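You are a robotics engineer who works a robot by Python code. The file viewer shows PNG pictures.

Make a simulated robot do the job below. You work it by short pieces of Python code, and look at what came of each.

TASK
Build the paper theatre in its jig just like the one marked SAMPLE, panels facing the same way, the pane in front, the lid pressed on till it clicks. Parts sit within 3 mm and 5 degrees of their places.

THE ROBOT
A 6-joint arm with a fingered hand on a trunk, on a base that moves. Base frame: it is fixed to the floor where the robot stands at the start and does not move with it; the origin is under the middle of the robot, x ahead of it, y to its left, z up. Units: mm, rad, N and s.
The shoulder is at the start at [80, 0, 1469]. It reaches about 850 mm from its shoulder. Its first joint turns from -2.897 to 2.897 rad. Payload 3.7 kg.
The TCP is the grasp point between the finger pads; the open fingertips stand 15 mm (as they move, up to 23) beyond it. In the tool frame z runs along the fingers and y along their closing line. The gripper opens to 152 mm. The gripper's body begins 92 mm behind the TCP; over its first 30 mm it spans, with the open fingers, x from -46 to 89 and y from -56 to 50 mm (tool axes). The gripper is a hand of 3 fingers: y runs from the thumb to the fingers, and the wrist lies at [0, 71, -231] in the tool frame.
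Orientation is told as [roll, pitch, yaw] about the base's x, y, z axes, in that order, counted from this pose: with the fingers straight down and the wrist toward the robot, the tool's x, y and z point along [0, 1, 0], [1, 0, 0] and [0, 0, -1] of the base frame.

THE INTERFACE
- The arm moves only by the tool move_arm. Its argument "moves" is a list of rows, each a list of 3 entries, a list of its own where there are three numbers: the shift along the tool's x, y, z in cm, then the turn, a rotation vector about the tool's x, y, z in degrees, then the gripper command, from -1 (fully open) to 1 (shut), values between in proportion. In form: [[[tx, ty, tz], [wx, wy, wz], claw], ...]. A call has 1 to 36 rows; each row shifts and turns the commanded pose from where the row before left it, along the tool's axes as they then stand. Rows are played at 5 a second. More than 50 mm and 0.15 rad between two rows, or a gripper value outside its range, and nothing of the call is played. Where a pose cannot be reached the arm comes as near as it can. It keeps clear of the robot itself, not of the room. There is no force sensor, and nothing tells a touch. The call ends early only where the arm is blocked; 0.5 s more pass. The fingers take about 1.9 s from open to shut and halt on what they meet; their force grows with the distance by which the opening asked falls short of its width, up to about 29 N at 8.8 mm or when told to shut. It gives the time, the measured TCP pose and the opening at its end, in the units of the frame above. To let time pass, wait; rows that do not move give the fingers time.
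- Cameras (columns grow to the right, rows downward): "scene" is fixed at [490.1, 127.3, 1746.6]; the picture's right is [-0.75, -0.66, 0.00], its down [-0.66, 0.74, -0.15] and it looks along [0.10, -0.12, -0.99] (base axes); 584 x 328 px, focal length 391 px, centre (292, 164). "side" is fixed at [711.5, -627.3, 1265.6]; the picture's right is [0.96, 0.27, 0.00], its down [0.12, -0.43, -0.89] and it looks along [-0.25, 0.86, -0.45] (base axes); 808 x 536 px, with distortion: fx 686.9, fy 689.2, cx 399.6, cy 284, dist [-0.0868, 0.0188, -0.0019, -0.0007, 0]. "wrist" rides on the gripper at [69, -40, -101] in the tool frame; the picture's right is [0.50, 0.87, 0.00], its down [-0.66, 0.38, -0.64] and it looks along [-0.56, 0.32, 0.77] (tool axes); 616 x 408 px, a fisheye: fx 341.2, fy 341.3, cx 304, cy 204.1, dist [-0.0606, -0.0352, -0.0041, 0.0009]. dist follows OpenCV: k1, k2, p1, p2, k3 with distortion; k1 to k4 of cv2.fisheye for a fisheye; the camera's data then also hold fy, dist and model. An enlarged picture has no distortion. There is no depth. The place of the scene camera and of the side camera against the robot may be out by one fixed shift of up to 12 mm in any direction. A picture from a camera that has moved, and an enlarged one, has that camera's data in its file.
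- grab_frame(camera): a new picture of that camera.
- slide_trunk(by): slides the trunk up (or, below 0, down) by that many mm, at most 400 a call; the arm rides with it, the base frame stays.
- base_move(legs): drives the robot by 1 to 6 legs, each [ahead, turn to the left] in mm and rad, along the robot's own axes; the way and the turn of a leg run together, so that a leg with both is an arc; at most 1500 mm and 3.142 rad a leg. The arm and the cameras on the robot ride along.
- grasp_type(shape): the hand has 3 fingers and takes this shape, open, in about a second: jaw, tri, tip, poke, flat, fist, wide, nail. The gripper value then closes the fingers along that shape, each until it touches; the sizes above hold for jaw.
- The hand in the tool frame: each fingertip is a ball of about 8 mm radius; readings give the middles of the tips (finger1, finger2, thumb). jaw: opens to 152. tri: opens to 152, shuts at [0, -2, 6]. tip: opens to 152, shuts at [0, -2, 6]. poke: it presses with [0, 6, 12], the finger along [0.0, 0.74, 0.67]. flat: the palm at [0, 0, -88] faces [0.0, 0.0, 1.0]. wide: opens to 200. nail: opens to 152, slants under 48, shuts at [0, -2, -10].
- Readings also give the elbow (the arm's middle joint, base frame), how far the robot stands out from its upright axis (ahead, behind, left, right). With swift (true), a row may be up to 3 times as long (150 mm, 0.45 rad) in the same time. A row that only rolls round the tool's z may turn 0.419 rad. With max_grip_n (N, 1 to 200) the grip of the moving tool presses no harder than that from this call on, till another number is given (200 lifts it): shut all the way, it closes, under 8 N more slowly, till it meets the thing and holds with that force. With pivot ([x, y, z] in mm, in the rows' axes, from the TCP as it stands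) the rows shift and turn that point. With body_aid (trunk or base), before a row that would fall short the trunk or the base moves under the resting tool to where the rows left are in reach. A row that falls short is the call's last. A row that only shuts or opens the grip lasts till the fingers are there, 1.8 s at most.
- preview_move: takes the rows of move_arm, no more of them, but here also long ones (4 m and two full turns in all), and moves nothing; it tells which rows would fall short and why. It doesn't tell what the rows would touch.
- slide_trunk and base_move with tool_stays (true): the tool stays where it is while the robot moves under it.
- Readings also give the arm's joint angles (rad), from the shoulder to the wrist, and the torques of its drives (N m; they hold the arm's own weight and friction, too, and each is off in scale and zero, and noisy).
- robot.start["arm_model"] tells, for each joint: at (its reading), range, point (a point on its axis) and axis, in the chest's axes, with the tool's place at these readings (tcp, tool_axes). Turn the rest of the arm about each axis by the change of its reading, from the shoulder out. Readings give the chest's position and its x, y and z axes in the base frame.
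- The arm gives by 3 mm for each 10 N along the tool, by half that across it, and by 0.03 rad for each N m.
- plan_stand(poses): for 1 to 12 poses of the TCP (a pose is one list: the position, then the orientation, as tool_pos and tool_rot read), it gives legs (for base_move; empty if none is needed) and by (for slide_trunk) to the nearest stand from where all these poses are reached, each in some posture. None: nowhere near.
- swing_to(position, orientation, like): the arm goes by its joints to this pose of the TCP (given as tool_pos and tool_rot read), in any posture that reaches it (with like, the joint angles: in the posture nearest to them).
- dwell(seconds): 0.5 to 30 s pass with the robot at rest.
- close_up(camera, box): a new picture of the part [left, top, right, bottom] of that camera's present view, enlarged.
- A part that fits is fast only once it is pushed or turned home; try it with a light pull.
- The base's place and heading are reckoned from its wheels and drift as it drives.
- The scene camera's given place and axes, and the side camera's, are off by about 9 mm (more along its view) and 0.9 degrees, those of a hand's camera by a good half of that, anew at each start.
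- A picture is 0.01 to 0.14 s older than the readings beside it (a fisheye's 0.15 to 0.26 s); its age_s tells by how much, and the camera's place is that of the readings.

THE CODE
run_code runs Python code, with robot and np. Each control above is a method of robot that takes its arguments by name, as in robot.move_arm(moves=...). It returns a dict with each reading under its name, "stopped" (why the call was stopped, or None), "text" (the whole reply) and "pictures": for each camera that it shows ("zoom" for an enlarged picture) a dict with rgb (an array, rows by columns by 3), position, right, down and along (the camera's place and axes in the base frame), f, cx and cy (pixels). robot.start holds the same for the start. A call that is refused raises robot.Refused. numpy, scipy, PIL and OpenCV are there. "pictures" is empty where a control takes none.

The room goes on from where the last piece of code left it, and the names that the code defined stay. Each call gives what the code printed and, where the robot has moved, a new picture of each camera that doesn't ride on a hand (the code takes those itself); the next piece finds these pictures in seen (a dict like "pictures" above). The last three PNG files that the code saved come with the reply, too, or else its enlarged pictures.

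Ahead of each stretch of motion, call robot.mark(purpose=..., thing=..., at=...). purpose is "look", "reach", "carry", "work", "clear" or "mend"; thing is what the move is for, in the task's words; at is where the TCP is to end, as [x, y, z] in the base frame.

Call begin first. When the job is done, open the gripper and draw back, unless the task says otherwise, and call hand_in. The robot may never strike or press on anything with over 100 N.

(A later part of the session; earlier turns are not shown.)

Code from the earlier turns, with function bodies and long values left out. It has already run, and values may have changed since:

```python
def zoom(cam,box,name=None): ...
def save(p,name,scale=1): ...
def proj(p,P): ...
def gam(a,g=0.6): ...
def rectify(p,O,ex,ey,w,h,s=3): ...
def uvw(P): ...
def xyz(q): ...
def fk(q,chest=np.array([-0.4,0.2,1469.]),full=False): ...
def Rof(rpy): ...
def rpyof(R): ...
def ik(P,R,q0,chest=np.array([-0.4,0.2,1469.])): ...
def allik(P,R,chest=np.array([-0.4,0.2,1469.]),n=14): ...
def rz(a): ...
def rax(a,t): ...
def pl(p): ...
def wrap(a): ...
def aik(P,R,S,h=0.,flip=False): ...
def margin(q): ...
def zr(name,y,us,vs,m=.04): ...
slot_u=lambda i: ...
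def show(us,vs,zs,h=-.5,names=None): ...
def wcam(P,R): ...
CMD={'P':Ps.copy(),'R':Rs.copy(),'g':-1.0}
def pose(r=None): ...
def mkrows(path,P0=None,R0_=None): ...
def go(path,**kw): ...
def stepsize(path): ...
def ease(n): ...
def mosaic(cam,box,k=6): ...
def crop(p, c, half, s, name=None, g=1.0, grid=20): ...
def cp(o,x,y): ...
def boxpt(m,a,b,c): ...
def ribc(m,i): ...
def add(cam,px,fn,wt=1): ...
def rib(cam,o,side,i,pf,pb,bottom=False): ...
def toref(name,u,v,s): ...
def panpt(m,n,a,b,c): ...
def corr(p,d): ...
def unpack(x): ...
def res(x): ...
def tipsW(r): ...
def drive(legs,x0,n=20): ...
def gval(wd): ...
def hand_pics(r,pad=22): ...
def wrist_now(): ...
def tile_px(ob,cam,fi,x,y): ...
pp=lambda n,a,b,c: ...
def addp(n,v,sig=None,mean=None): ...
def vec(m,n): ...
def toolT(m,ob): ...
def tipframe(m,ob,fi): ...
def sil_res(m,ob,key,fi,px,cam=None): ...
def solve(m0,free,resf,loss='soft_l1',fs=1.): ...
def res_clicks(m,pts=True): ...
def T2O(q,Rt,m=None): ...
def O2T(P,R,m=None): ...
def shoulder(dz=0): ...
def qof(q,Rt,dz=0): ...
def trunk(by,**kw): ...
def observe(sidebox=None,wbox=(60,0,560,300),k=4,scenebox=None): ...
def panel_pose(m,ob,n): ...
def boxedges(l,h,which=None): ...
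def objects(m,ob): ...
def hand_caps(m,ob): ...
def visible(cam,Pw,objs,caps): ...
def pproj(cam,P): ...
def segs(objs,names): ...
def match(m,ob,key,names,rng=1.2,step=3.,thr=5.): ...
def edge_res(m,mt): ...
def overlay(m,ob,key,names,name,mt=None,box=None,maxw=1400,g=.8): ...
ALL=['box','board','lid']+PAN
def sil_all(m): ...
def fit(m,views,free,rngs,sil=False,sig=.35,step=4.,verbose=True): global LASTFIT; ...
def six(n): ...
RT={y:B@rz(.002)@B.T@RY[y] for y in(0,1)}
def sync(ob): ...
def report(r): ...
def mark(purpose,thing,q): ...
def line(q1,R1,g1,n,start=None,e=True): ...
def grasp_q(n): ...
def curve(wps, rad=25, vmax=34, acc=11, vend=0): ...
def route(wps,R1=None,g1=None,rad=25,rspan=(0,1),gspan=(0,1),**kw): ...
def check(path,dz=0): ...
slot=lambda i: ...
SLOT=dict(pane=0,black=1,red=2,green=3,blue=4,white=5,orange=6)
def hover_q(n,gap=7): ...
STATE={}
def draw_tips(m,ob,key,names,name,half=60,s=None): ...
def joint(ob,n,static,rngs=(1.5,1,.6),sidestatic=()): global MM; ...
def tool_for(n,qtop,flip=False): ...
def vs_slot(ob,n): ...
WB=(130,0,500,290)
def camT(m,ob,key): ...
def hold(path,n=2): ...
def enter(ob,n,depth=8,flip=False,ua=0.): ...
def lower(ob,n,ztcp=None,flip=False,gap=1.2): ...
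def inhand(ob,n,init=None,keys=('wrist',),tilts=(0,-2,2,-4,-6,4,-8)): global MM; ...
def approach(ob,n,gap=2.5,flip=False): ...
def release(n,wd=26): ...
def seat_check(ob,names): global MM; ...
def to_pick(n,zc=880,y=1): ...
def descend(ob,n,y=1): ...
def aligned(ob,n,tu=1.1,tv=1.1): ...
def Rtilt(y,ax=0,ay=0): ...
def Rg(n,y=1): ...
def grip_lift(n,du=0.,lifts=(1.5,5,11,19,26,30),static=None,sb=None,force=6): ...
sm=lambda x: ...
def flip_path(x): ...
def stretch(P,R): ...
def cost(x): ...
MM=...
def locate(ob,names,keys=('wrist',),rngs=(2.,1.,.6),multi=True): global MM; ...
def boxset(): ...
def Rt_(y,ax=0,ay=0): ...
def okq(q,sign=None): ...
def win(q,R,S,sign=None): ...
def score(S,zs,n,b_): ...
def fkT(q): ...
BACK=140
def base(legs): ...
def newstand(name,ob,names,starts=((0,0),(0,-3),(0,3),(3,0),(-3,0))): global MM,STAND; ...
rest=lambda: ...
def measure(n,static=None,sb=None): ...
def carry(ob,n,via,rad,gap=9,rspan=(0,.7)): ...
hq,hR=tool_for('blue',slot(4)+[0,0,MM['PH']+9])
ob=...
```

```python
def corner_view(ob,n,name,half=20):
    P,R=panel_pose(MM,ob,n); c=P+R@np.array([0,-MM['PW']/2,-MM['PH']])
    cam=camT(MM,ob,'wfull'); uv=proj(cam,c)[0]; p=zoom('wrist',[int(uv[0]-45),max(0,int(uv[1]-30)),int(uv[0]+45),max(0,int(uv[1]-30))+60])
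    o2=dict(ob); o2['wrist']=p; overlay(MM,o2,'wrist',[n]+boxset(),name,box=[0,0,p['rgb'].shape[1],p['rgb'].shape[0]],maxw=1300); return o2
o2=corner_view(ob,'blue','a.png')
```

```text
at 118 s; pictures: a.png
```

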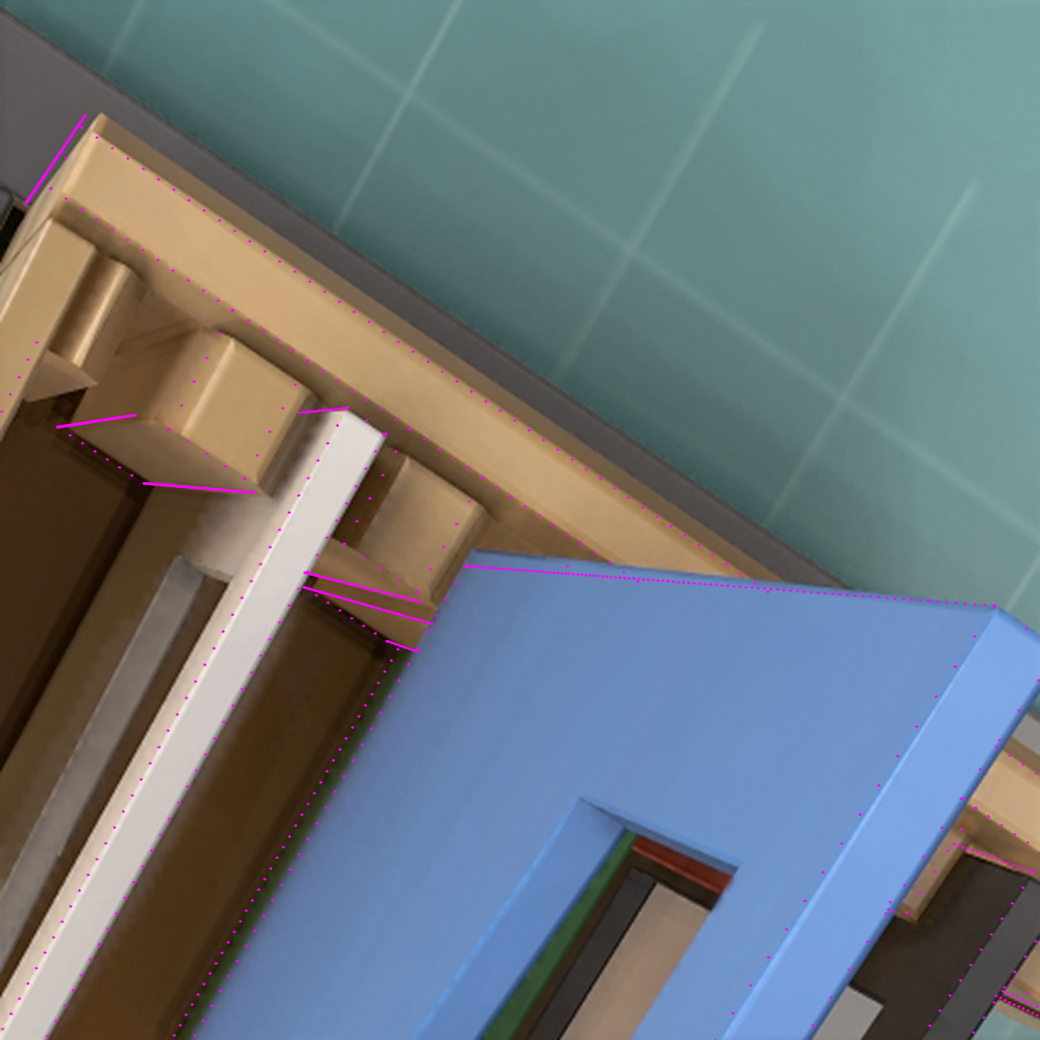

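```python
tag=STATE['blue'][1]
MM=fit(MM,[(ob,'wrist',['blue']),(o2,'wrist',['blue'])],[tag+'0',tag+'2',tag+'4'],[1.5,.8],step=3.); print(vec(MM,tag)[:3],np.degrees(vec(MM,tag)[3:])); vs_slot(ob,'blue')
def enter(ob,n,depth=9,flip=False,ua=0.):
    sync(ob); P,R=panel_pose(MM,ob,n); gap=(P-R[:,2]*MM['PH'])[2]-MM['bz']
    zs=[min(gap-1,4.5),2,-2,-depth*.7,-depth] if gap>3.5 else [gap,gap-1,-1.5,-depth*.6,-depth]
    return go(hold([(xyz(q),Rt,1.) for q,Rt in (tool_for(n,slot(SLOT[n])+[ua,0,MM['PH']+z],flip) for z in zs)]))
r=enter(ob,'blue',ua=-.3); ob=measure('blue')
o2=corner_view(ob,'blue','a.png'); overlay(MM,ob,'side',['blue','box'],'b.png',maxw=900)
```

```text
view 38 wrist {'blue': (67, 0.08)}
  view 38 wrist {'blue': (19, 0.1)}
[ 0.75 -4.23 -3.79] [ -5.47 -11.56  -0.44]
corners vs slot (a,b,c): bottom [  0.65 -56.19   1.26] [ 0.9  59.75  2.36] top [  1.08 -57.05  91.54] [ 1.32 58.89 92.65]
t 120.1 stopped None T [ 599.62 -336.91  906.47] w 2.9 q [-0.159, 0.998, 0.0, 1.007, 0.679, -1.52, 1.967] chest z 1202.9
   reading - cmd [ 0.49 -2.64  0.36] [-0.1  -0.1  -0.23] tips [[6.9, 4.0, 6.0], [-7.5, 3.8, 5.8], [0.0, -10.7, 6.1]]
inl 117 tool by sight [ 599.02 -335.38  906.32] minus cmd [-0.11 -1.12  0.22] [ 0.01 -0.04 -0.12] E [-0.6   1.52 -0.15]
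inliers 162 in hand [ 0.67 -4.29 -4.29] [ -5.85 -11.78  -0.43]
  view 39 wrist {'green': (14, 0.15), 'box': (101, 0.17), 'black': (24, 0.05), 'white': (29, 0.14), 'blue': (66, 0.06)}
  view 39 side {'blue': (101, 0.06)}
tool [ 598.97 -335.37  906.25] minus cmd [-0.17 -1.1   0.15] [ 0.   -0.06 -0.1 ]
in hand [ 0.66 -4.2  -4.13] [ -5.81 -11.86  -0.39]
corners vs slot (a,b,c): bottom [ -1.13 -58.43  -8.86] [-0.77 57.52 -8.23] top [ -0.72 -58.92  81.42] [-0.35 57.02 82.06]
at 120 s; pictures: scene, side, a.png, b.png
```

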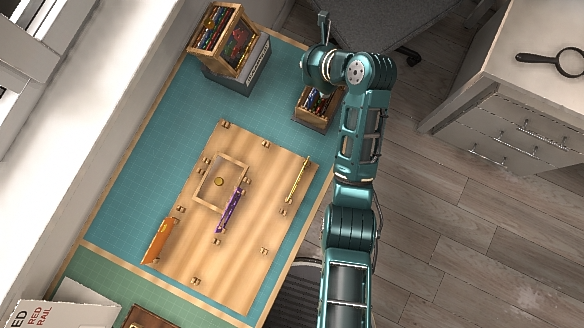

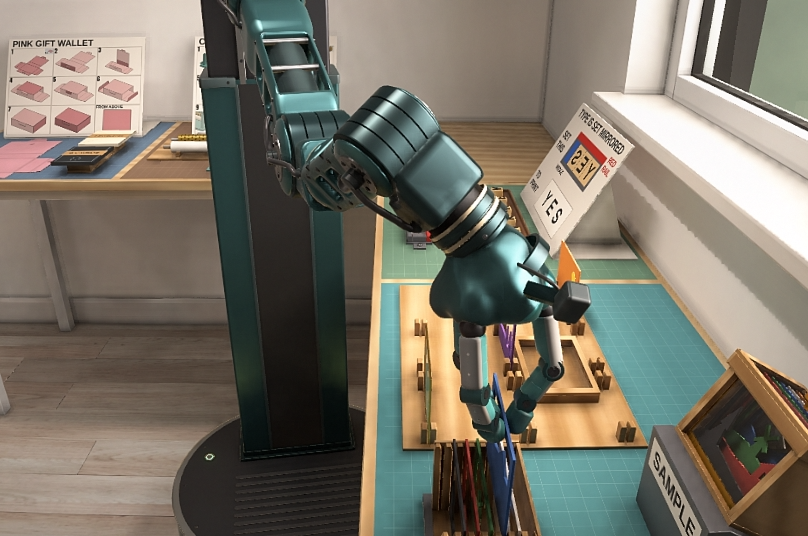

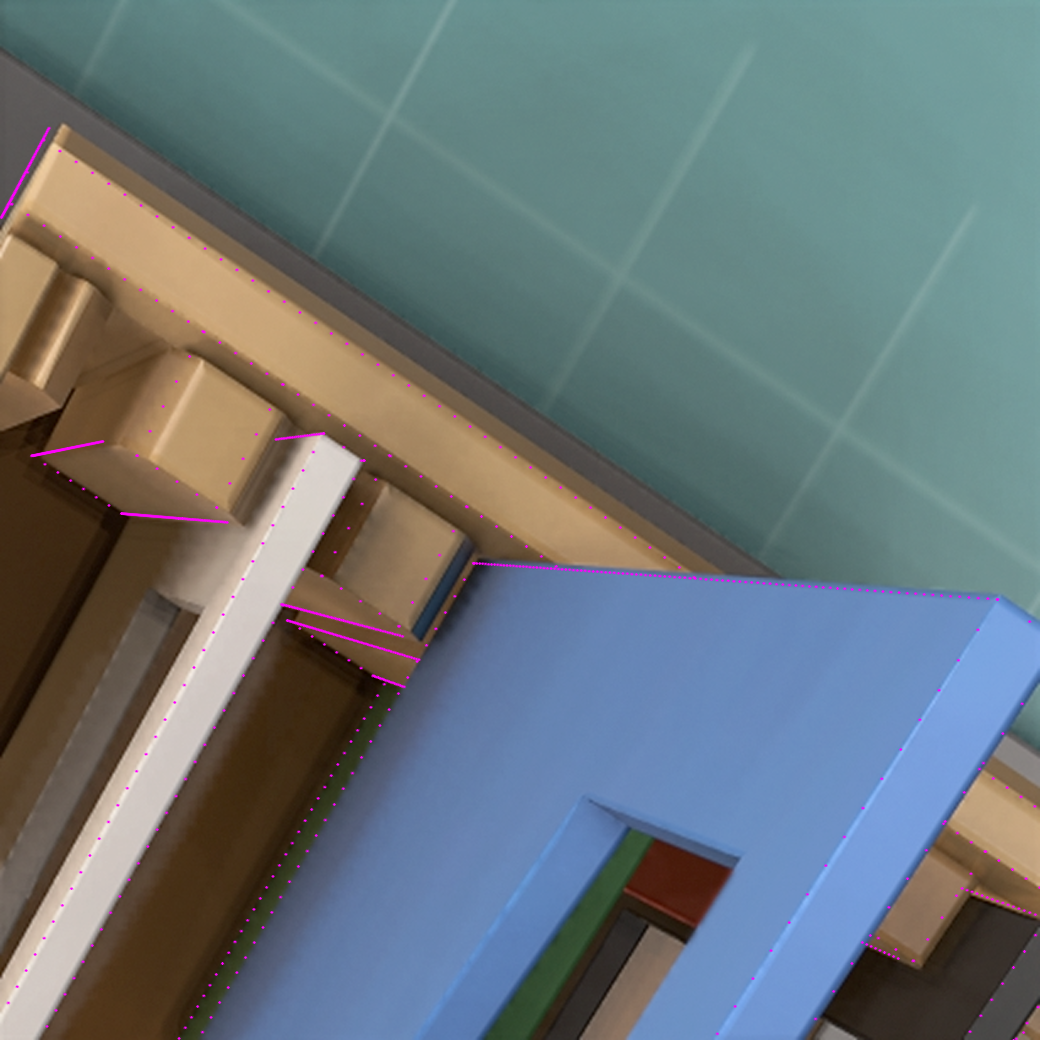

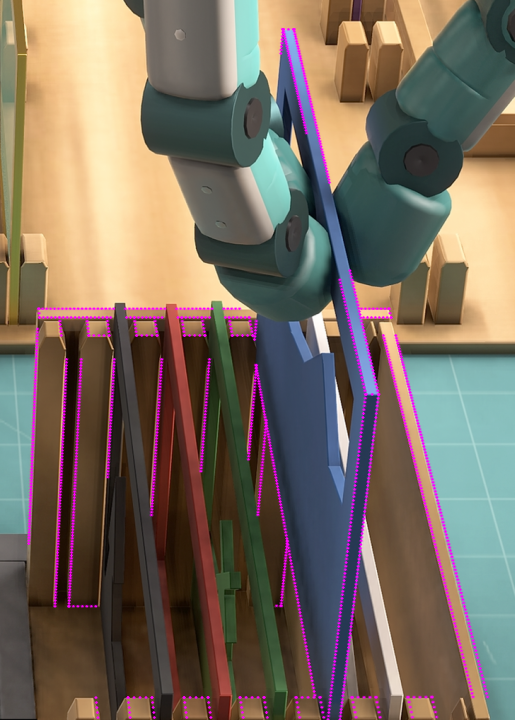

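```python
lower(ob,'blue',ztcp=854.5)
release('blue',wd=18)
n='orange'; g=grasp_q(n); mark('reach','orange panel',g)
q0=uvw(CMD['P']); path=route([[q0[0],q0[1],880],[g[0],g[1]-10,876],g+[0,0,27]],R1=Rg(n),g1=gval(26),rad=[18,12],rspan=(.1,.8),gspan=(.05,.4)); c=check(path); print(c); assert c[0]>.02
r=go(hold(path))
ob=observe([405,420,570,536],wbox=(130,0,500,290),scenebox=[285,55,355,135]); ob['state']=dict(STATE); locate(ob,rest())
seat_check(ob,['blue'])
b0={k:MM[k] for k in('bu','bv','byaw')}
for n_ in('black','white','green','red','blue'): MM.update({'S%s%d'%(n_,j):0. for j in range(6)})
ins=[n_ for n_,s_ in STATE.items() if s_[0]=='slot']
MM=fit(MM,[(ob,'side',['box']+ins),(ob,'scene',['box']+ins)],['bu','bv','byaw']+sum([six('S'+n_) for n_ in ins],[]),[1.2,.7],step=3.)
print({k:round(MM[k]-b0[k],4) for k in b0})
for n_ in ins: print(n_,vec(MM,'S'+n_)[:3],np.degrees(vec(MM,'S'+n_)[3:]))
overlay(MM,ob,'wrist',rest(),'a.png',maxw=800); overlay(MM,ob,'side',ins+['box'],'b.png',maxw=900)
```

```text
t 121.8 stopped None T [ 598.35 -334.09  853.57] w 2.4 q [-0.159, 0.935, 0.0, 0.939, 0.693, -1.417, 1.871] chest z 1202.9
   reading - cmd [-1.17  0.36 -0.93] [-0.13 -0.01  0.23] tips [[6.9, 4.0, 6.0], [-7.5, 3.8, 5.8], [0.0, -10.7, 6.1]]
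t 123.0 stopped None T [ 598.47 -334.02  853.87] w 18.8 q [-0.159, 0.935, 0.0, 0.939, 0.693, -1.417, 1.873] chest z 1202.9
   reading - cmd [-1.05  0.43 -0.63] [-0.24 -0.01  0.22] tips [[14.9, 9.1, 6.7], [-13.8, 8.3, 5.6], [-0.1, -17.8, 5.8]]
(0.073, (19, np.float64(32.84514211241416), np.float64(0.009770924179310475)))
t 127.3 stopped None T [777.27 150.82 861.03] w 26.5 q [-1.269, 0.464, 0.0, 1.972, -0.031, -1.719, 2.929] chest z 1202.9
   reading - cmd [-0.27 -0.45  1.03] [-0.09 -0.26 -0.07] tips [[17.6, 10.5, 6.4], [-18.1, 10.4, 6.1], [0.2, -20.8, 6.4]]
inl 131 tool by sight [776.62 152.22 860.9 ] minus cmd [-0.91  0.95  0.9 ] [-0.03 -0.19  0.03] E [-0.64  1.41 -0.13]
blue best height (80, 12)
  view 40 side {'green': (57, 0.04), 'box': (292, 0.04), 'black': (57, 0.09), 'white': (66, 0.03), 'blue': (57, 0.02), 'red': (71, 0.05)}
  view 40 scene {'green': (69, 0.07), 'box': (470, 0.09), 'black': (75, 0.06), 'white': (64, 0.15), 'blue': (61, 0.08), 'red': (66, 0.12)}
{'bu': np.float64(-0.3882), 'bv': np.float64(-0.1393), 'byaw': np.float64(-0.0026)}
black [-0.33 -0.13 -0.34] [-0.04  0.07  0.06]
white [ 0.29 -0.22 -0.42] [ 0.04  0.04 -0.05]
green [-0.06  0.58 -0.36] [-0.    0.25 -0.03]
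red [ 0.2  -0.33 -0.35] [ 0.09  0.21 -0.17]
blue [-0.52 -0.12 -0.42] [ 0.   -0.04 -0.02]
at 127 s; pictures: scene, side, a.png, b.png
```

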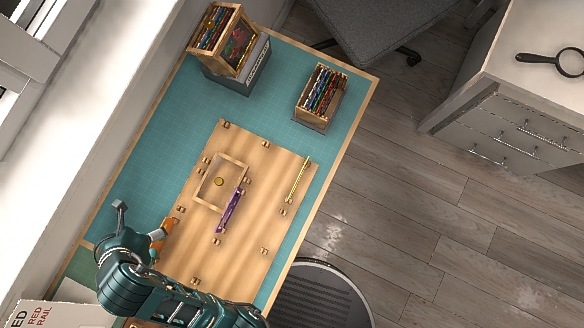

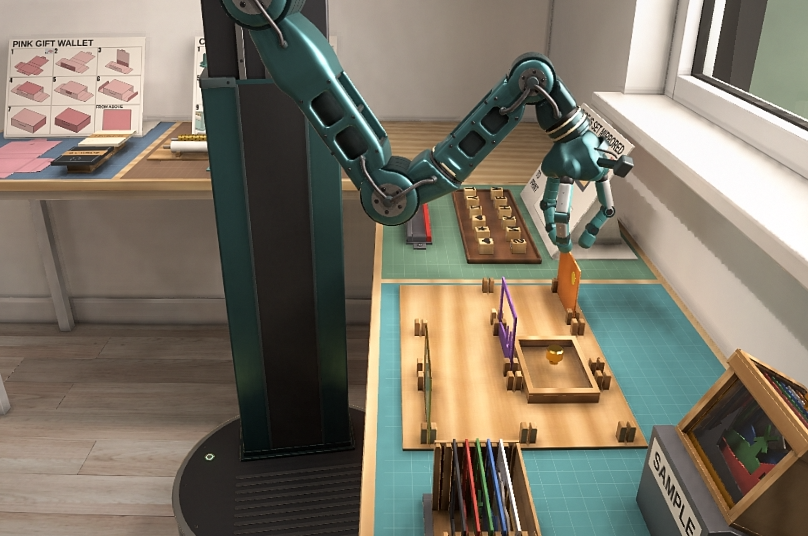

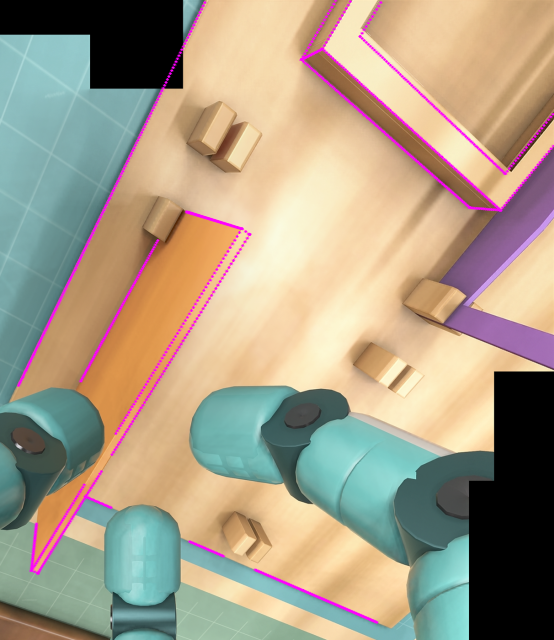

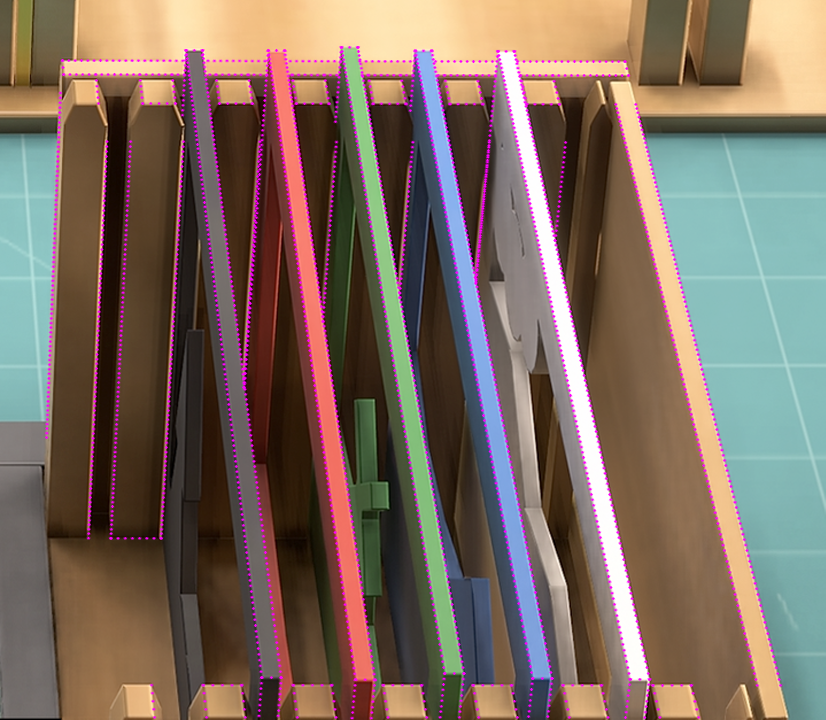

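```python
ob,e=descend(ob,'orange')
assert abs(e[0])<1.8 and -2.5<e[2]<1.5
ob=grip_lift('orange',sb=[540,200,610,330])
overlay(MM,ob,'wrist',['orange'],'a.png',maxw=800); overlay(MM,ob,'side',['orange'],'b.png',maxw=800)
```

```text
t 128.6 stopped None T [776.66 150.15 832.03] w 26.5 q [-1.267, 0.41, 0.0, 1.93, -0.03, -1.625, 2.932] chest z 1202.9
   reading - cmd [-0.87 -1.12 -0.97] [-0.09 -0.26 -0.07] tips [[17.6, 10.5, 6.4], [-18.1, 10.4, 6.1], [0.2, -20.8, 6.4]]
inl 110 tool by sight [776.77 151.8  831.25] minus cmd [-0.76  0.53 -1.75] [-0.01 -0.21 -0.03] E [ 0.1   1.65 -0.78]
grasp error [-0.76  0.53 -1.75]
t 130.1 stopped None T [776.66 150.15 832.03] w 3.2 q [-1.267, 0.41, 0.0, 1.93, -0.03, -1.625, 2.932] chest z 1202.9
   reading - cmd [-0.87 -1.12 -0.97] [-0.09 -0.26 -0.07] tips [[7.0, 3.2, 6.3], [-7.2, 3.3, 4.4], [0.1, -11.8, 6.2]]
t 131.9 stopped None T [778.04 150.62 862.33] w 2.9 q [-1.271, 0.473, 0.0, 1.965, -0.037, -1.73, 2.927] chest z 1202.9
   reading - cmd [ 0.51 -0.65 -0.67] [-0.21  0.09 -0.07] tips [[5.7, 4.1, 6.7], [-7.2, 3.3, 4.4], [0.1, -11.8, 6.2]]
inl 67 tool by sight [777.34 151.55 862.27] minus cmd [-0.19  0.28 -0.73] [-0.14  0.15 -0.04] E [-0.7   0.93 -0.06]
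inliers 112 in hand [ 0.85 -4.03 -3.93] [-1.57 -8.17 -0.64]
  view 42 wrist {'orange': (72, 0.07), 'lid': (71, 0.11), 'board': (18, 0.19)}
  view 42 side {'orange': (106, 0.05)}
tool [776.98 151.73 862.51] minus cmd [-0.56  0.46 -0.49] [-0.16  0.13  0.02]
in hand [ 0.81 -4.05 -4.01] [-1.65 -8.18 -0.69]
at 132 s; pictures: scene, side, a.png, b.png
```

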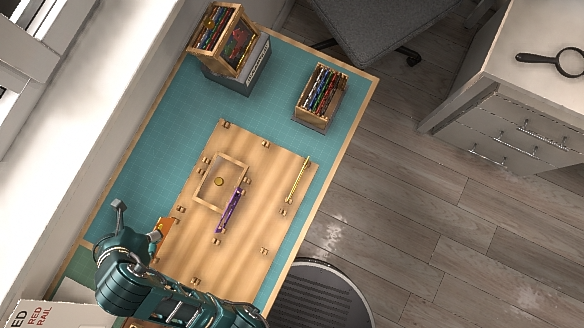

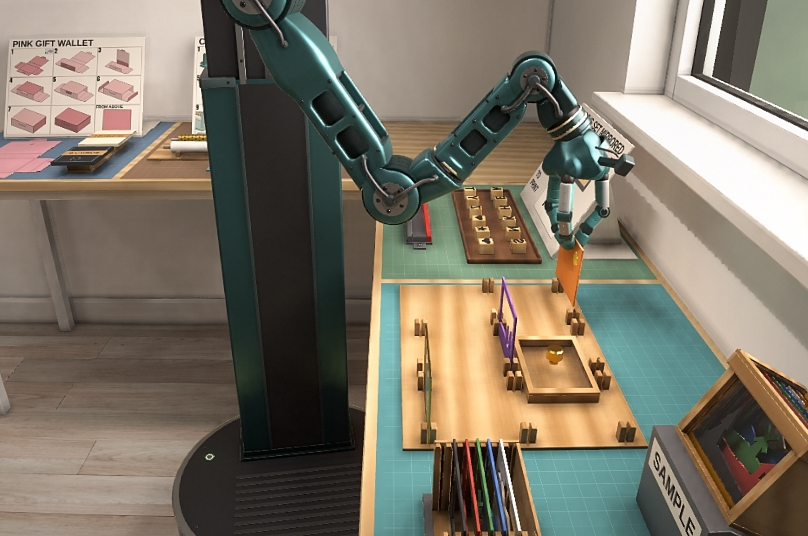

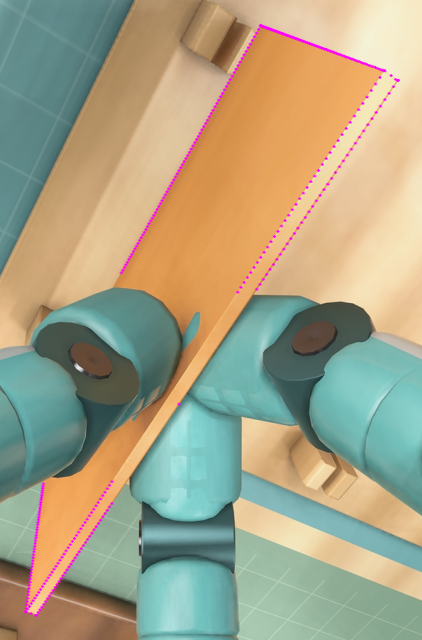

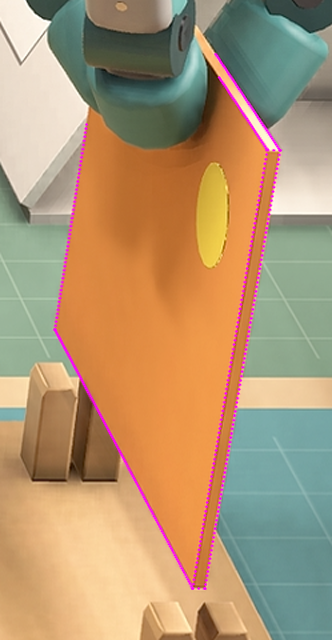

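```python
ob=carry(ob,'orange',[[775,120,885],[735,-80,941]],[20,60,12],rspan=(0,.3))
o2=corner_view(ob,'orange','c.png')
overlay(MM,ob,'wrist',['orange']+boxset(),'a.png',maxw=900); overlay(MM,ob,'side',['orange','box'],'b.png',maxw=900)
```

```text
(0.084, (22, np.float64(28.56739959372284), np.float64(0.006699281901388811)))
t 136.8 stopped None T [ 620.59 -336.07  922.16] w 2.9 q [-0.215, 1.145, 0.0, 0.778, 0.611, -1.491, 2.002] chest z 1202.9
   reading - cmd [-0.39 -1.82 -2.  ] [ 0.06  0.12 -0.14] tips [[5.7, 4.1, 6.7], [-7.2, 3.3, 4.4], [0.1, -11.8, 6.2]]
inl 132 tool by sight [ 621.53 -335.21  922.21] minus cmd [ 0.54 -0.97 -1.94] [ 0.1   0.1  -0.12] E [0.94 0.86 0.06]
inliers 118 in hand [ 0.82 -4.28 -4.06] [-2.41 -7.78 -0.8 ]
  view 43 wrist {'box': (87, 0.04), 'black': (28, 0.02), 'white': (5, 0.27), 'orange': (72, 0.09), 'red': (30, 0.05)}
  view 43 side {'orange': (100, 0.06)}
tool [ 621.59 -335.2   922.5 ] minus cmd [ 0.61 -0.95 -1.66] [ 0.1   0.07 -0.12]
in hand [ 0.85 -4.34 -4.39] [-2.34 -7.75 -0.81]
corners vs slot (a,b,c): bottom [ -0.38 -59.43   8.06] [-0.27 56.52  7.41] top [  0.85 -58.93  98.34] [ 0.95 57.02 97.69]
at 137 s; pictures: scene, side, c.png, a.png, b.png
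```

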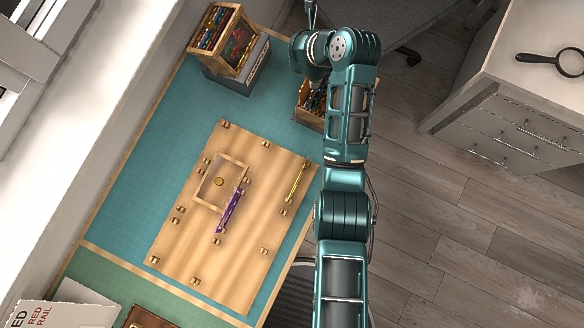

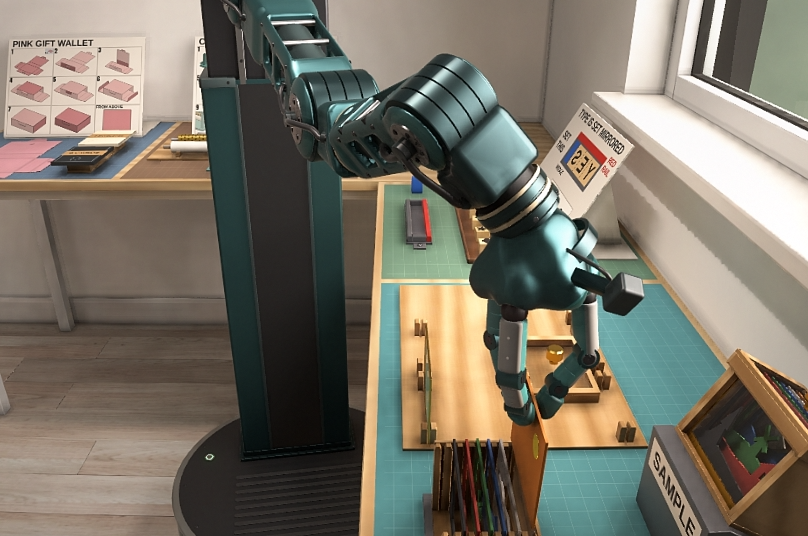

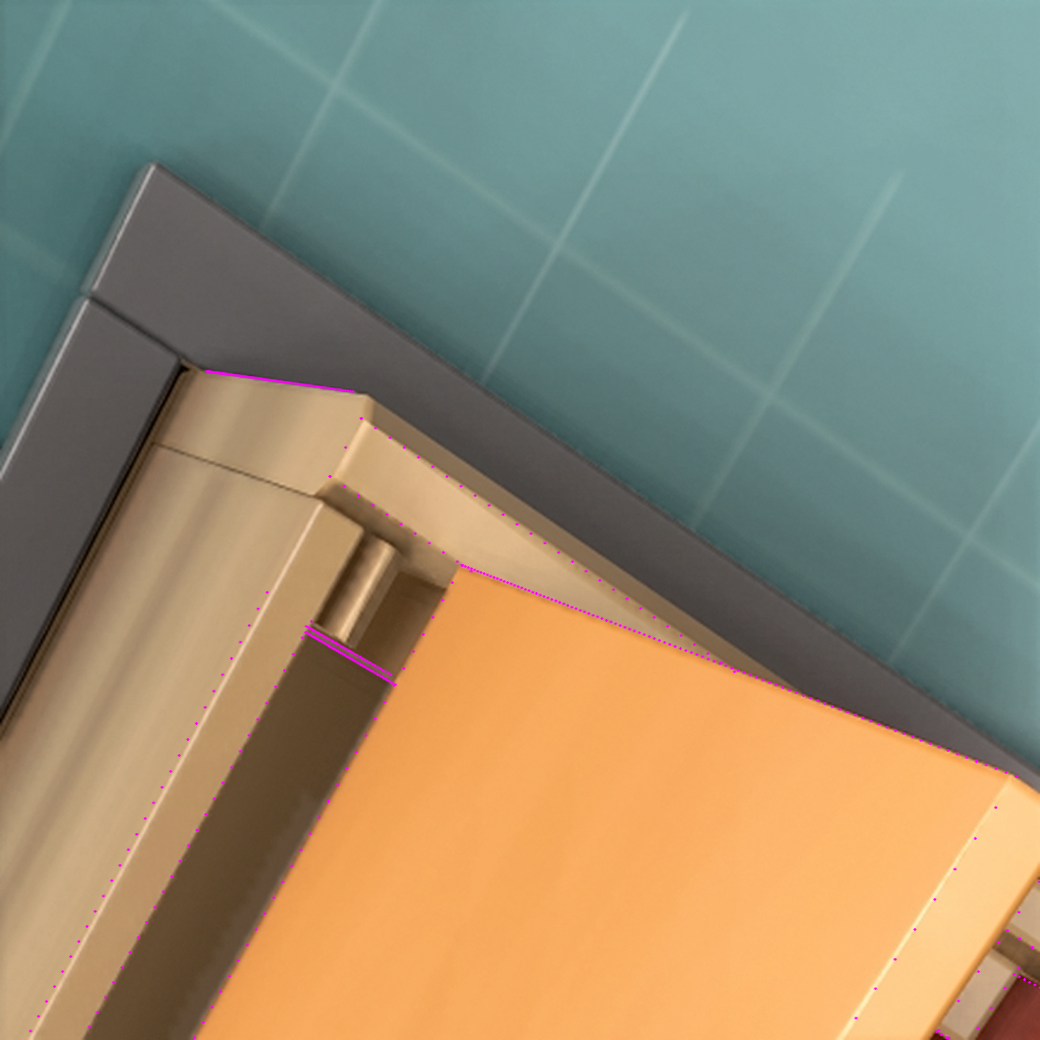

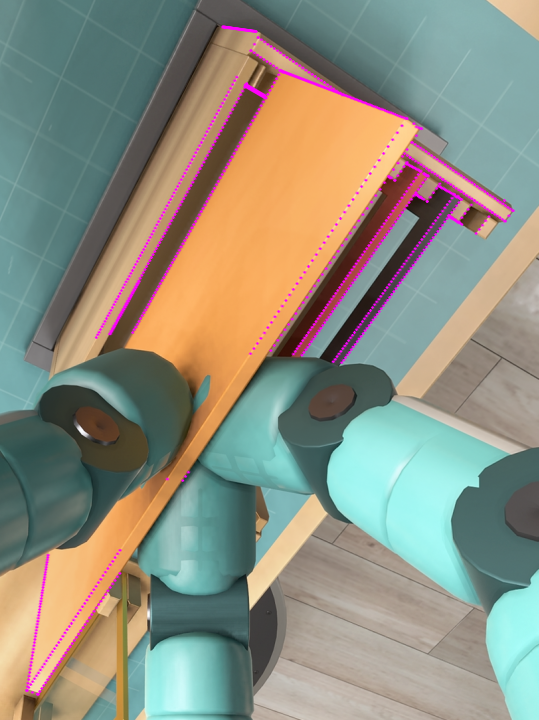

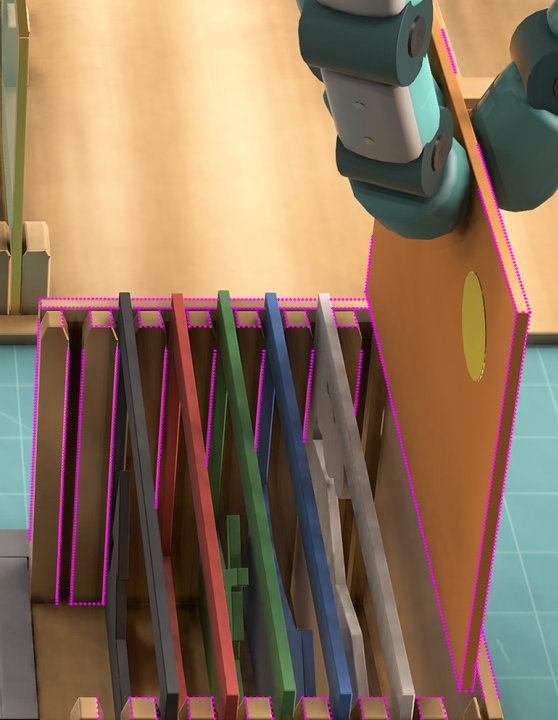

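```python
ob=approach(ob,'orange',gap=3)
if aligned(ob,'orange',1.3,1.3):
    r=enter(ob,'orange',depth=9); ob=measure('orange')
o2=corner_view(ob,'orange','a.png'); overlay(MM,ob,'side',['orange','box'],'b.png',maxw=900)
```

```text
t 137.7 stopped None T [ 621.49 -334.96  918.06] w 2.9 q [-0.209, 1.134, 0.0, 0.778, 0.628, -1.484, 1.997] chest z 1202.9
   reading - cmd [ 0.74 -0.74  0.34] [ 0.02 -0.1  -0.18] tips [[5.7, 4.1, 6.7], [-7.2, 3.3, 4.4], [0.1, -11.8, 6.2]]
inl 158 tool by sight [ 621.64 -334.37  917.93] minus cmd [ 0.89 -0.15  0.21] [ 0.07 -0.08 -0.13] E [ 0.15  0.59 -0.13]
inliers 127 in hand [ 0.82 -4.32 -3.96] [-2.5  -7.9  -0.83]
  view 44 wrist {'green': (15, 0.06), 'box': (99, 0.12), 'black': (26, 0.03), 'white': (5, 0.24), 'orange': (71, 0.07), 'red': (28, 0.05)}
  view 44 side {'orange': (101, 0.06)}
tool [ 621.66 -334.38  918.12] minus cmd [ 0.9  -0.16  0.4 ] [ 0.06 -0.11 -0.11]
in hand [ 0.82 -4.35 -4.18] [-2.41 -7.8  -0.87]
corners vs slot (a,b,c): bottom [  0.91 -57.97   3.09] [ 1.03 57.98  3.3 ] top [  0.85 -58.14  93.37] [ 0.96 57.81 93.59]
corners vs slot (a,b,c): bottom [  0.91 -57.97   3.09] [ 1.03 57.98  3.3 ] top [  0.85 -58.14  93.37] [ 0.96 57.81 93.59]
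t 139.2 stopped None T [ 620.63 -335.87  906.26] w 2.9 q [-0.206, 1.115, 0.0, 0.773, 0.632, -1.466, 1.981] chest z 1202.9
   reading - cmd [-0.11 -1.65  0.33] [ 0.07 -0.03 -0.12] tips [[5.7, 4.1, 6.7], [-7.2, 3.3, 4.4], [0.1, -11.8, 6.2]]
inl 161 tool by sight [ 620.37 -334.    906.01] minus cmd [-0.38  0.22  0.08] [ 0.17 -0.01 -0.1 ] E [-0.26  1.87 -0.25]
inliers 156 in hand [ 0.82 -4.25 -3.91] [-2.47 -7.88 -0.78]
  view 45 wrist {'green': (27, 0.04), 'box': (101, 0.12), 'black': (24, 0.03), 'white': (3, 0.07), 'orange': (71, 0.06), 'red': (28, 0.06)}
  view 45 side {'orange': (87, 0.07)}
tool [ 620.32 -333.97  906.07] minus cmd [-0.42  0.25  0.14] [ 0.17 -0.04 -0.08]
in hand [ 0.77 -4.24 -3.95] [-2.46 -7.75 -0.82]
corners vs slot (a,b,c): bottom [ -0.66 -57.54  -9.22] [-0.4  58.41 -8.97] top [ -0.66 -57.73  81.07] [-0.4  58.22 81.32]
at 139 s; pictures: scene, side, a.png, b.png
```

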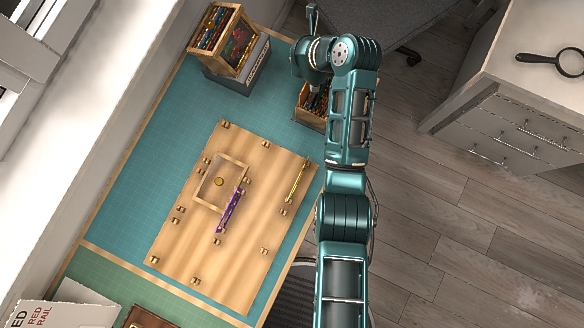

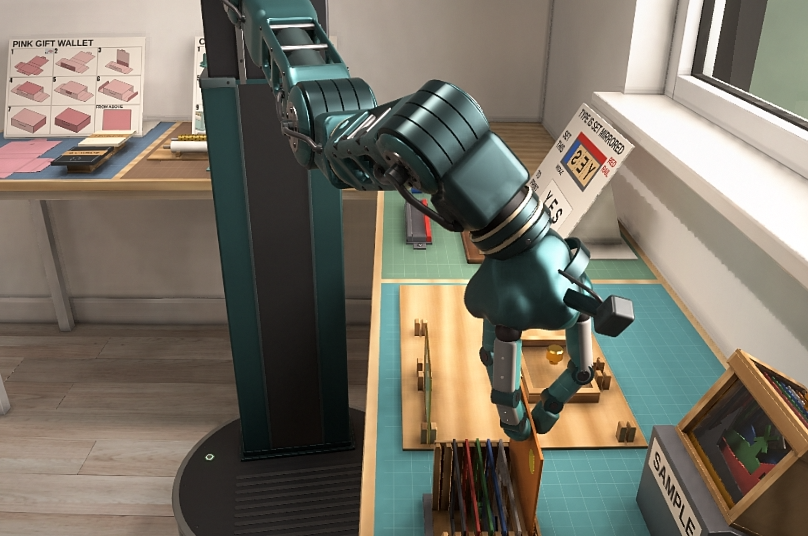

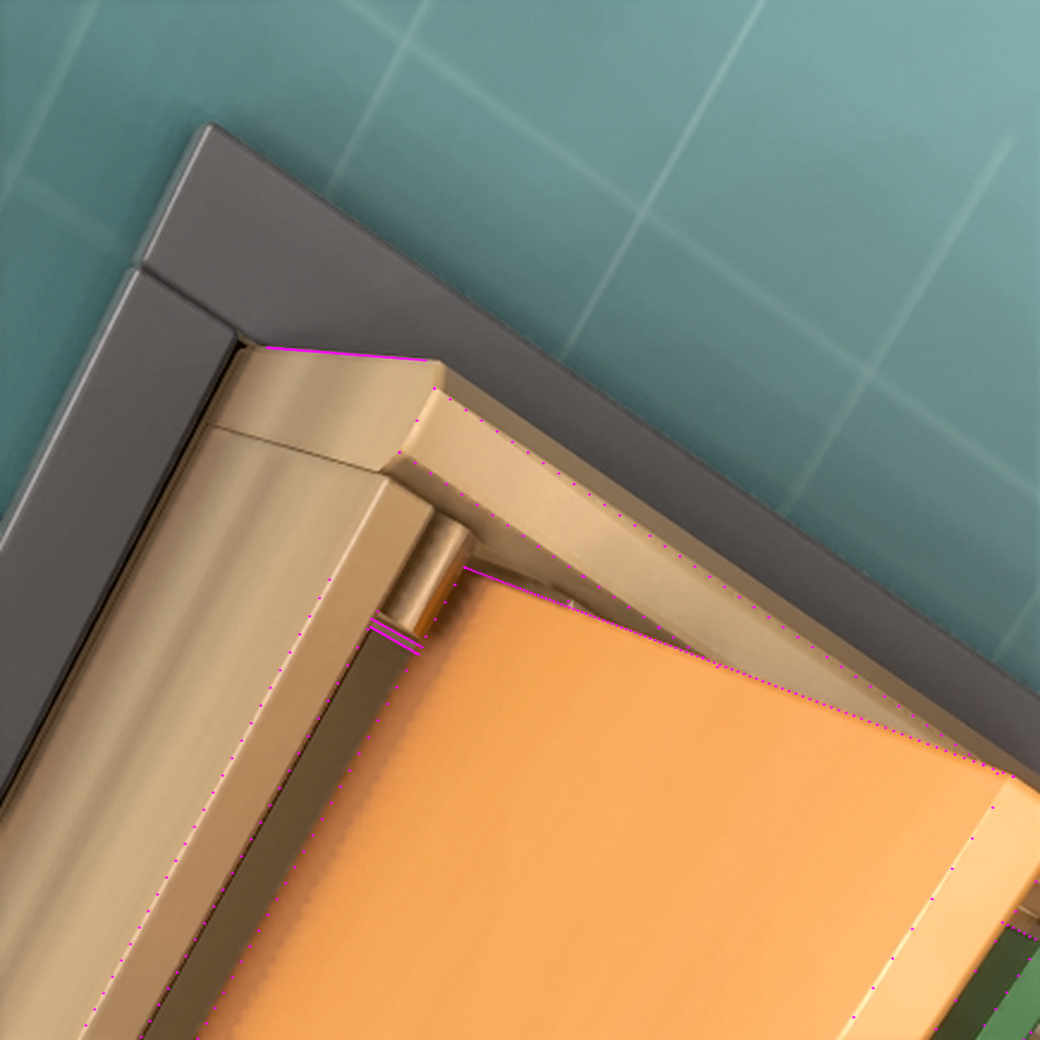

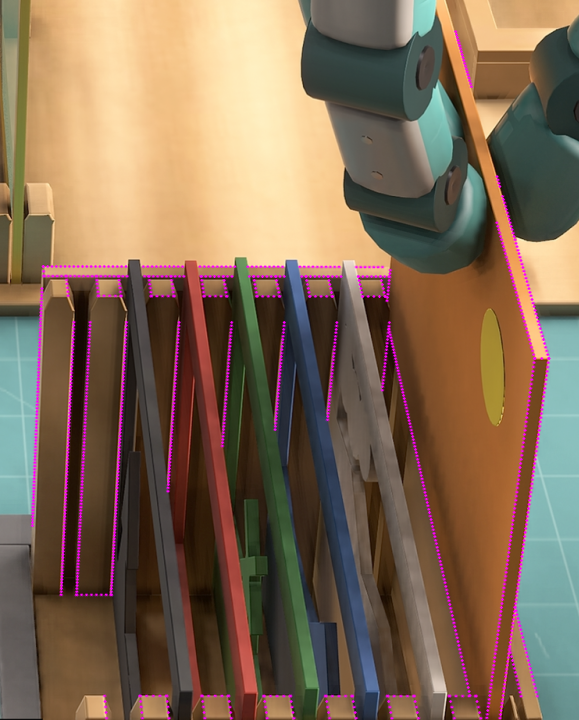

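```python
lower(ob,'orange',ztcp=853.5)
release('orange',wd=18)
for b_ in (0,5,9):
    print('beta',b_)
    for nm,q,ax in[('pick',grasp_q('pane'),0),('+30',grasp_q('pane')+[0,0,30],0),('a',[550,-150,900],2),('b',[552,-200,933],2),('hover',slot(0)+[-4,0,110],2),('low',slot(0)+[-4,0,22],2)]: print('  ',nm,qof(q,Rt_(1,ax,b_)))
for yw in (0,-15,-25):
    R=rz(np.radians(yw))@RT[1]; print('lid yaw',yw)
    for nm,q in[('pick',[724,-34,778]),('hi',[724,-34,885]),('hover',[592,-334,890]),('low',[592,-334,848])]: print('  ',nm,qof(q,R))
p=zoom('side',[520,325,600,405]); save(p,'a.png',1.3)
```

```text
t 140.7 stopped None T [ 618.91 -334.8   853.36] w 2.9 q [-0.204, 1.089, 0.0, 0.63, 0.653, -1.337, 1.869] chest z 1202.9
   reading - cmd [-1.94 -0.57 -0.14] [0.13 0.07 0.41] tips [[5.7, 4.1, 6.7], [-7.2, 3.3, 4.4], [0.1, -11.8, 6.2]]
t 142.0 stopped None T [ 619.15 -334.66  852.56] w 18.7 q [-0.204, 1.087, 0.0, 0.634, 0.653, -1.339, 1.871] chest z 1202.9
   reading - cmd [-1.69 -0.42 -0.94] [0.02 0.07 0.4 ] tips [[14.8, 9.1, 6.0], [-13.9, 7.6, 5.7], [0.3, -18.2, 6.1]]
beta 0
   pick [-0.23  0.44  0.    1.9   0.69 -1.93  2.35]
   +30 [-0.23  0.49  0.    1.94  0.71 -2.    2.41]
   a [-0.19  0.62  0.    1.86  0.78 -2.03  2.43]
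   b [-0.15  0.78  0.    1.64  0.78 -2.01  2.38]
   hover [-0.09  1.23  0.    0.65  0.71 -1.64  1.96]
   low [-0.09  1.22  0.    0.34  0.72 -1.39  1.75]
beta 5
   pick [-0.25  0.39  0.    1.97  0.64 -1.9   2.31]
   +30 [-0.25  0.45  0.    2.02  0.66 -1.98  2.37]
   a [-0.2   0.58  0.    1.94  0.73 -2.01  2.39]
   b [-0.17  0.74  0.    1.74  0.74 -2.    2.35]
   hover [-0.09  1.12  0.    0.89  0.69 -1.68  1.99]
   low [-0.09  1.03  0.    0.75  0.68 -1.5   1.85]
beta 9
   pick [-0.27  0.35  0.    2.03  0.59 -1.87  2.27]
   +30 [-0.27  0.41  0.    2.07  0.61 -1.95  2.33]
   a [-0.22  0.54  0.    2.    0.68 -1.99  2.36]
   b [-0.18  0.71  0.    1.81  0.7  -1.98  2.32]
   hover [-0.1   1.06  0.    1.03  0.67 -1.68  2.  ]
   low [-0.1   0.95  0.    0.91  0.66 -1.51  1.86]
lid yaw 0
   pick [-0.7   0.45  0.    1.63  0.43 -1.52  2.54]
   hi [-0.7   0.61  0.    1.8   0.44 -1.82  2.68]
   hover None
   low None
lid yaw -15
   pick [-0.74  0.42  0.    1.68  0.26 -1.45  2.79]
   hi [-0.74  0.59  0.    1.85  0.26 -1.77  2.88]
   hover [-0.17  1.16  0.    0.64  0.57 -1.39  2.18]
   low [-0.17  1.15  0.    0.49  0.59 -1.26  2.09]
lid yaw -25
   pick [-0.77  0.41  0.    1.7   0.13 -1.42  2.97]
   hi [-0.77  0.58  0.    1.86  0.13 -1.76  3.01]
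   hover [-0.19  1.1   0.    0.77  0.48 -1.36  2.38]
   low [-0.19  1.07  0.    0.67  0.5  -1.25  2.31]
at 142 s; pictures: scene, side, a.png
```

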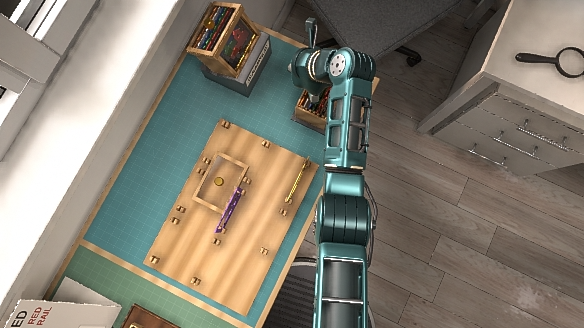

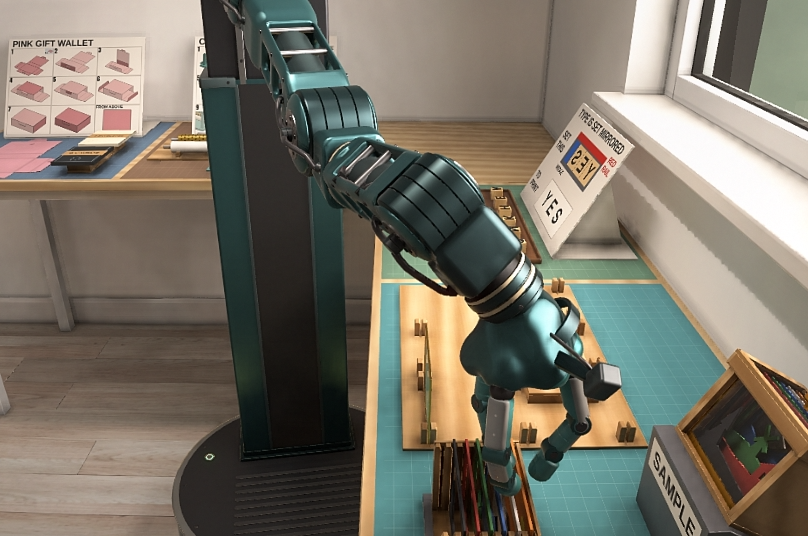

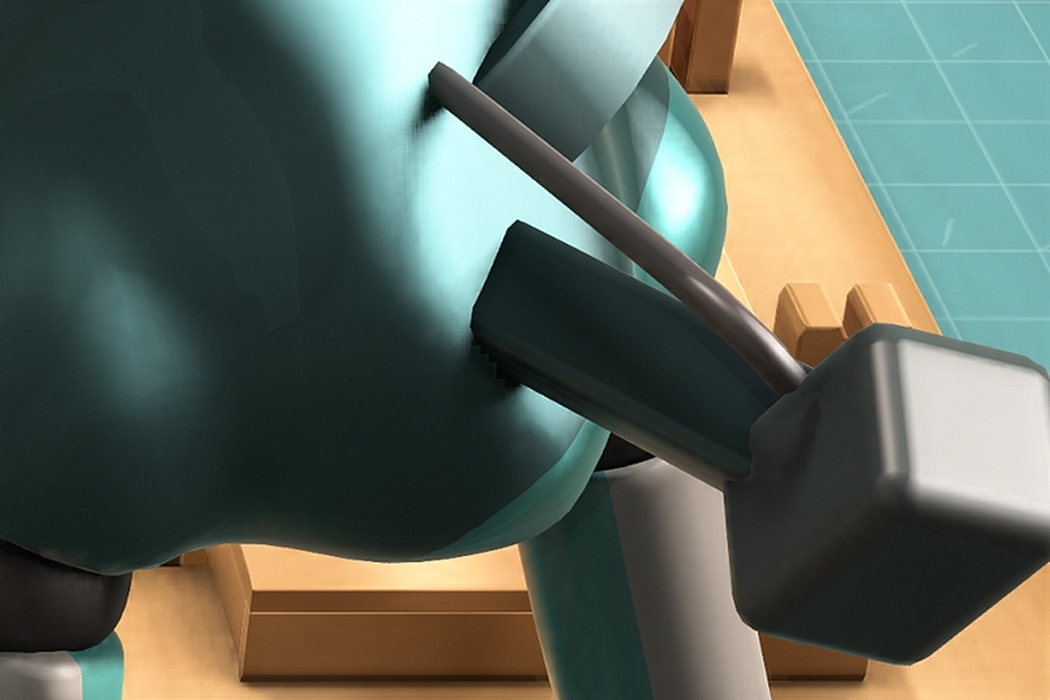

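```python
ob=observe(None,wbox=WB); ob['state']=dict(STATE); locate(ob,boxset(),multi=False); sync(ob)
mark('clear','orange panel',uvw(CMD['P'])+[0,0,140])
r=trunk(140)
mark('reach','pane',grasp_q('pane'))
r=robot.base_move(legs=[[BACK,0]],tool_stays=True); report(r); print(r['robot x, y, heading'])
ob=observe([405,420,570,536],wbox=(100,0,520,290)); ob['state']=dict(STATE)
newstand('C',ob,boxset()+['board','pane'])
print(O2T(shoulder()[0],np.eye(3))[0])
overlay(MM,ob,'wrist',ALL,'a.png',maxw=1200); overlay(MM,ob,'side',['orange'],'b.png',maxw=700)
```

```text
inl 276 tool by sight [ 619.6  -334.69  852.99] minus cmd [-1.25 -0.46 -0.51] [0.03 0.07 0.43] E [ 0.45 -0.04  0.44]
t 144.5 stopped None T [ 619.91 -335.7   992.76] w 19.3 q [-0.204, 1.086, 0.0, 0.641, 0.651, -1.34, 1.873] chest z 1341.7
   reading - cmd [ 0.3  -1.   -0.24] [-0.02  0.01 -0.03] tips [[14.8, 9.1, 6.0], [-15.1, 9.2, 6.1], [0.3, -18.2, 6.1]]
t 148.0 stopped None T [ 620.5  -333.79  992.96] w 19.3 q [-0.269, 0.599, 0.0, 1.662, 0.613, -1.74, 2.232] chest z 1340.5
   reading - cmd [ 0.89  0.91 -0.04] [-0.25 -0.05 -0.04] tips [[14.8, 9.1, 6.0], [-15.1, 9.2, 6.1], [0.3, -18.2, 6.1]]
[275.3, 273.7, -1.152]
inl 570 stand shift [-0.56  1.02  0.01] 0.18493591503467358
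[ 620.37 -332.8   993.01]
[ 349.29  102.36 1340.38]
at 148 s; pictures: scene, side, a.png, b.png
```

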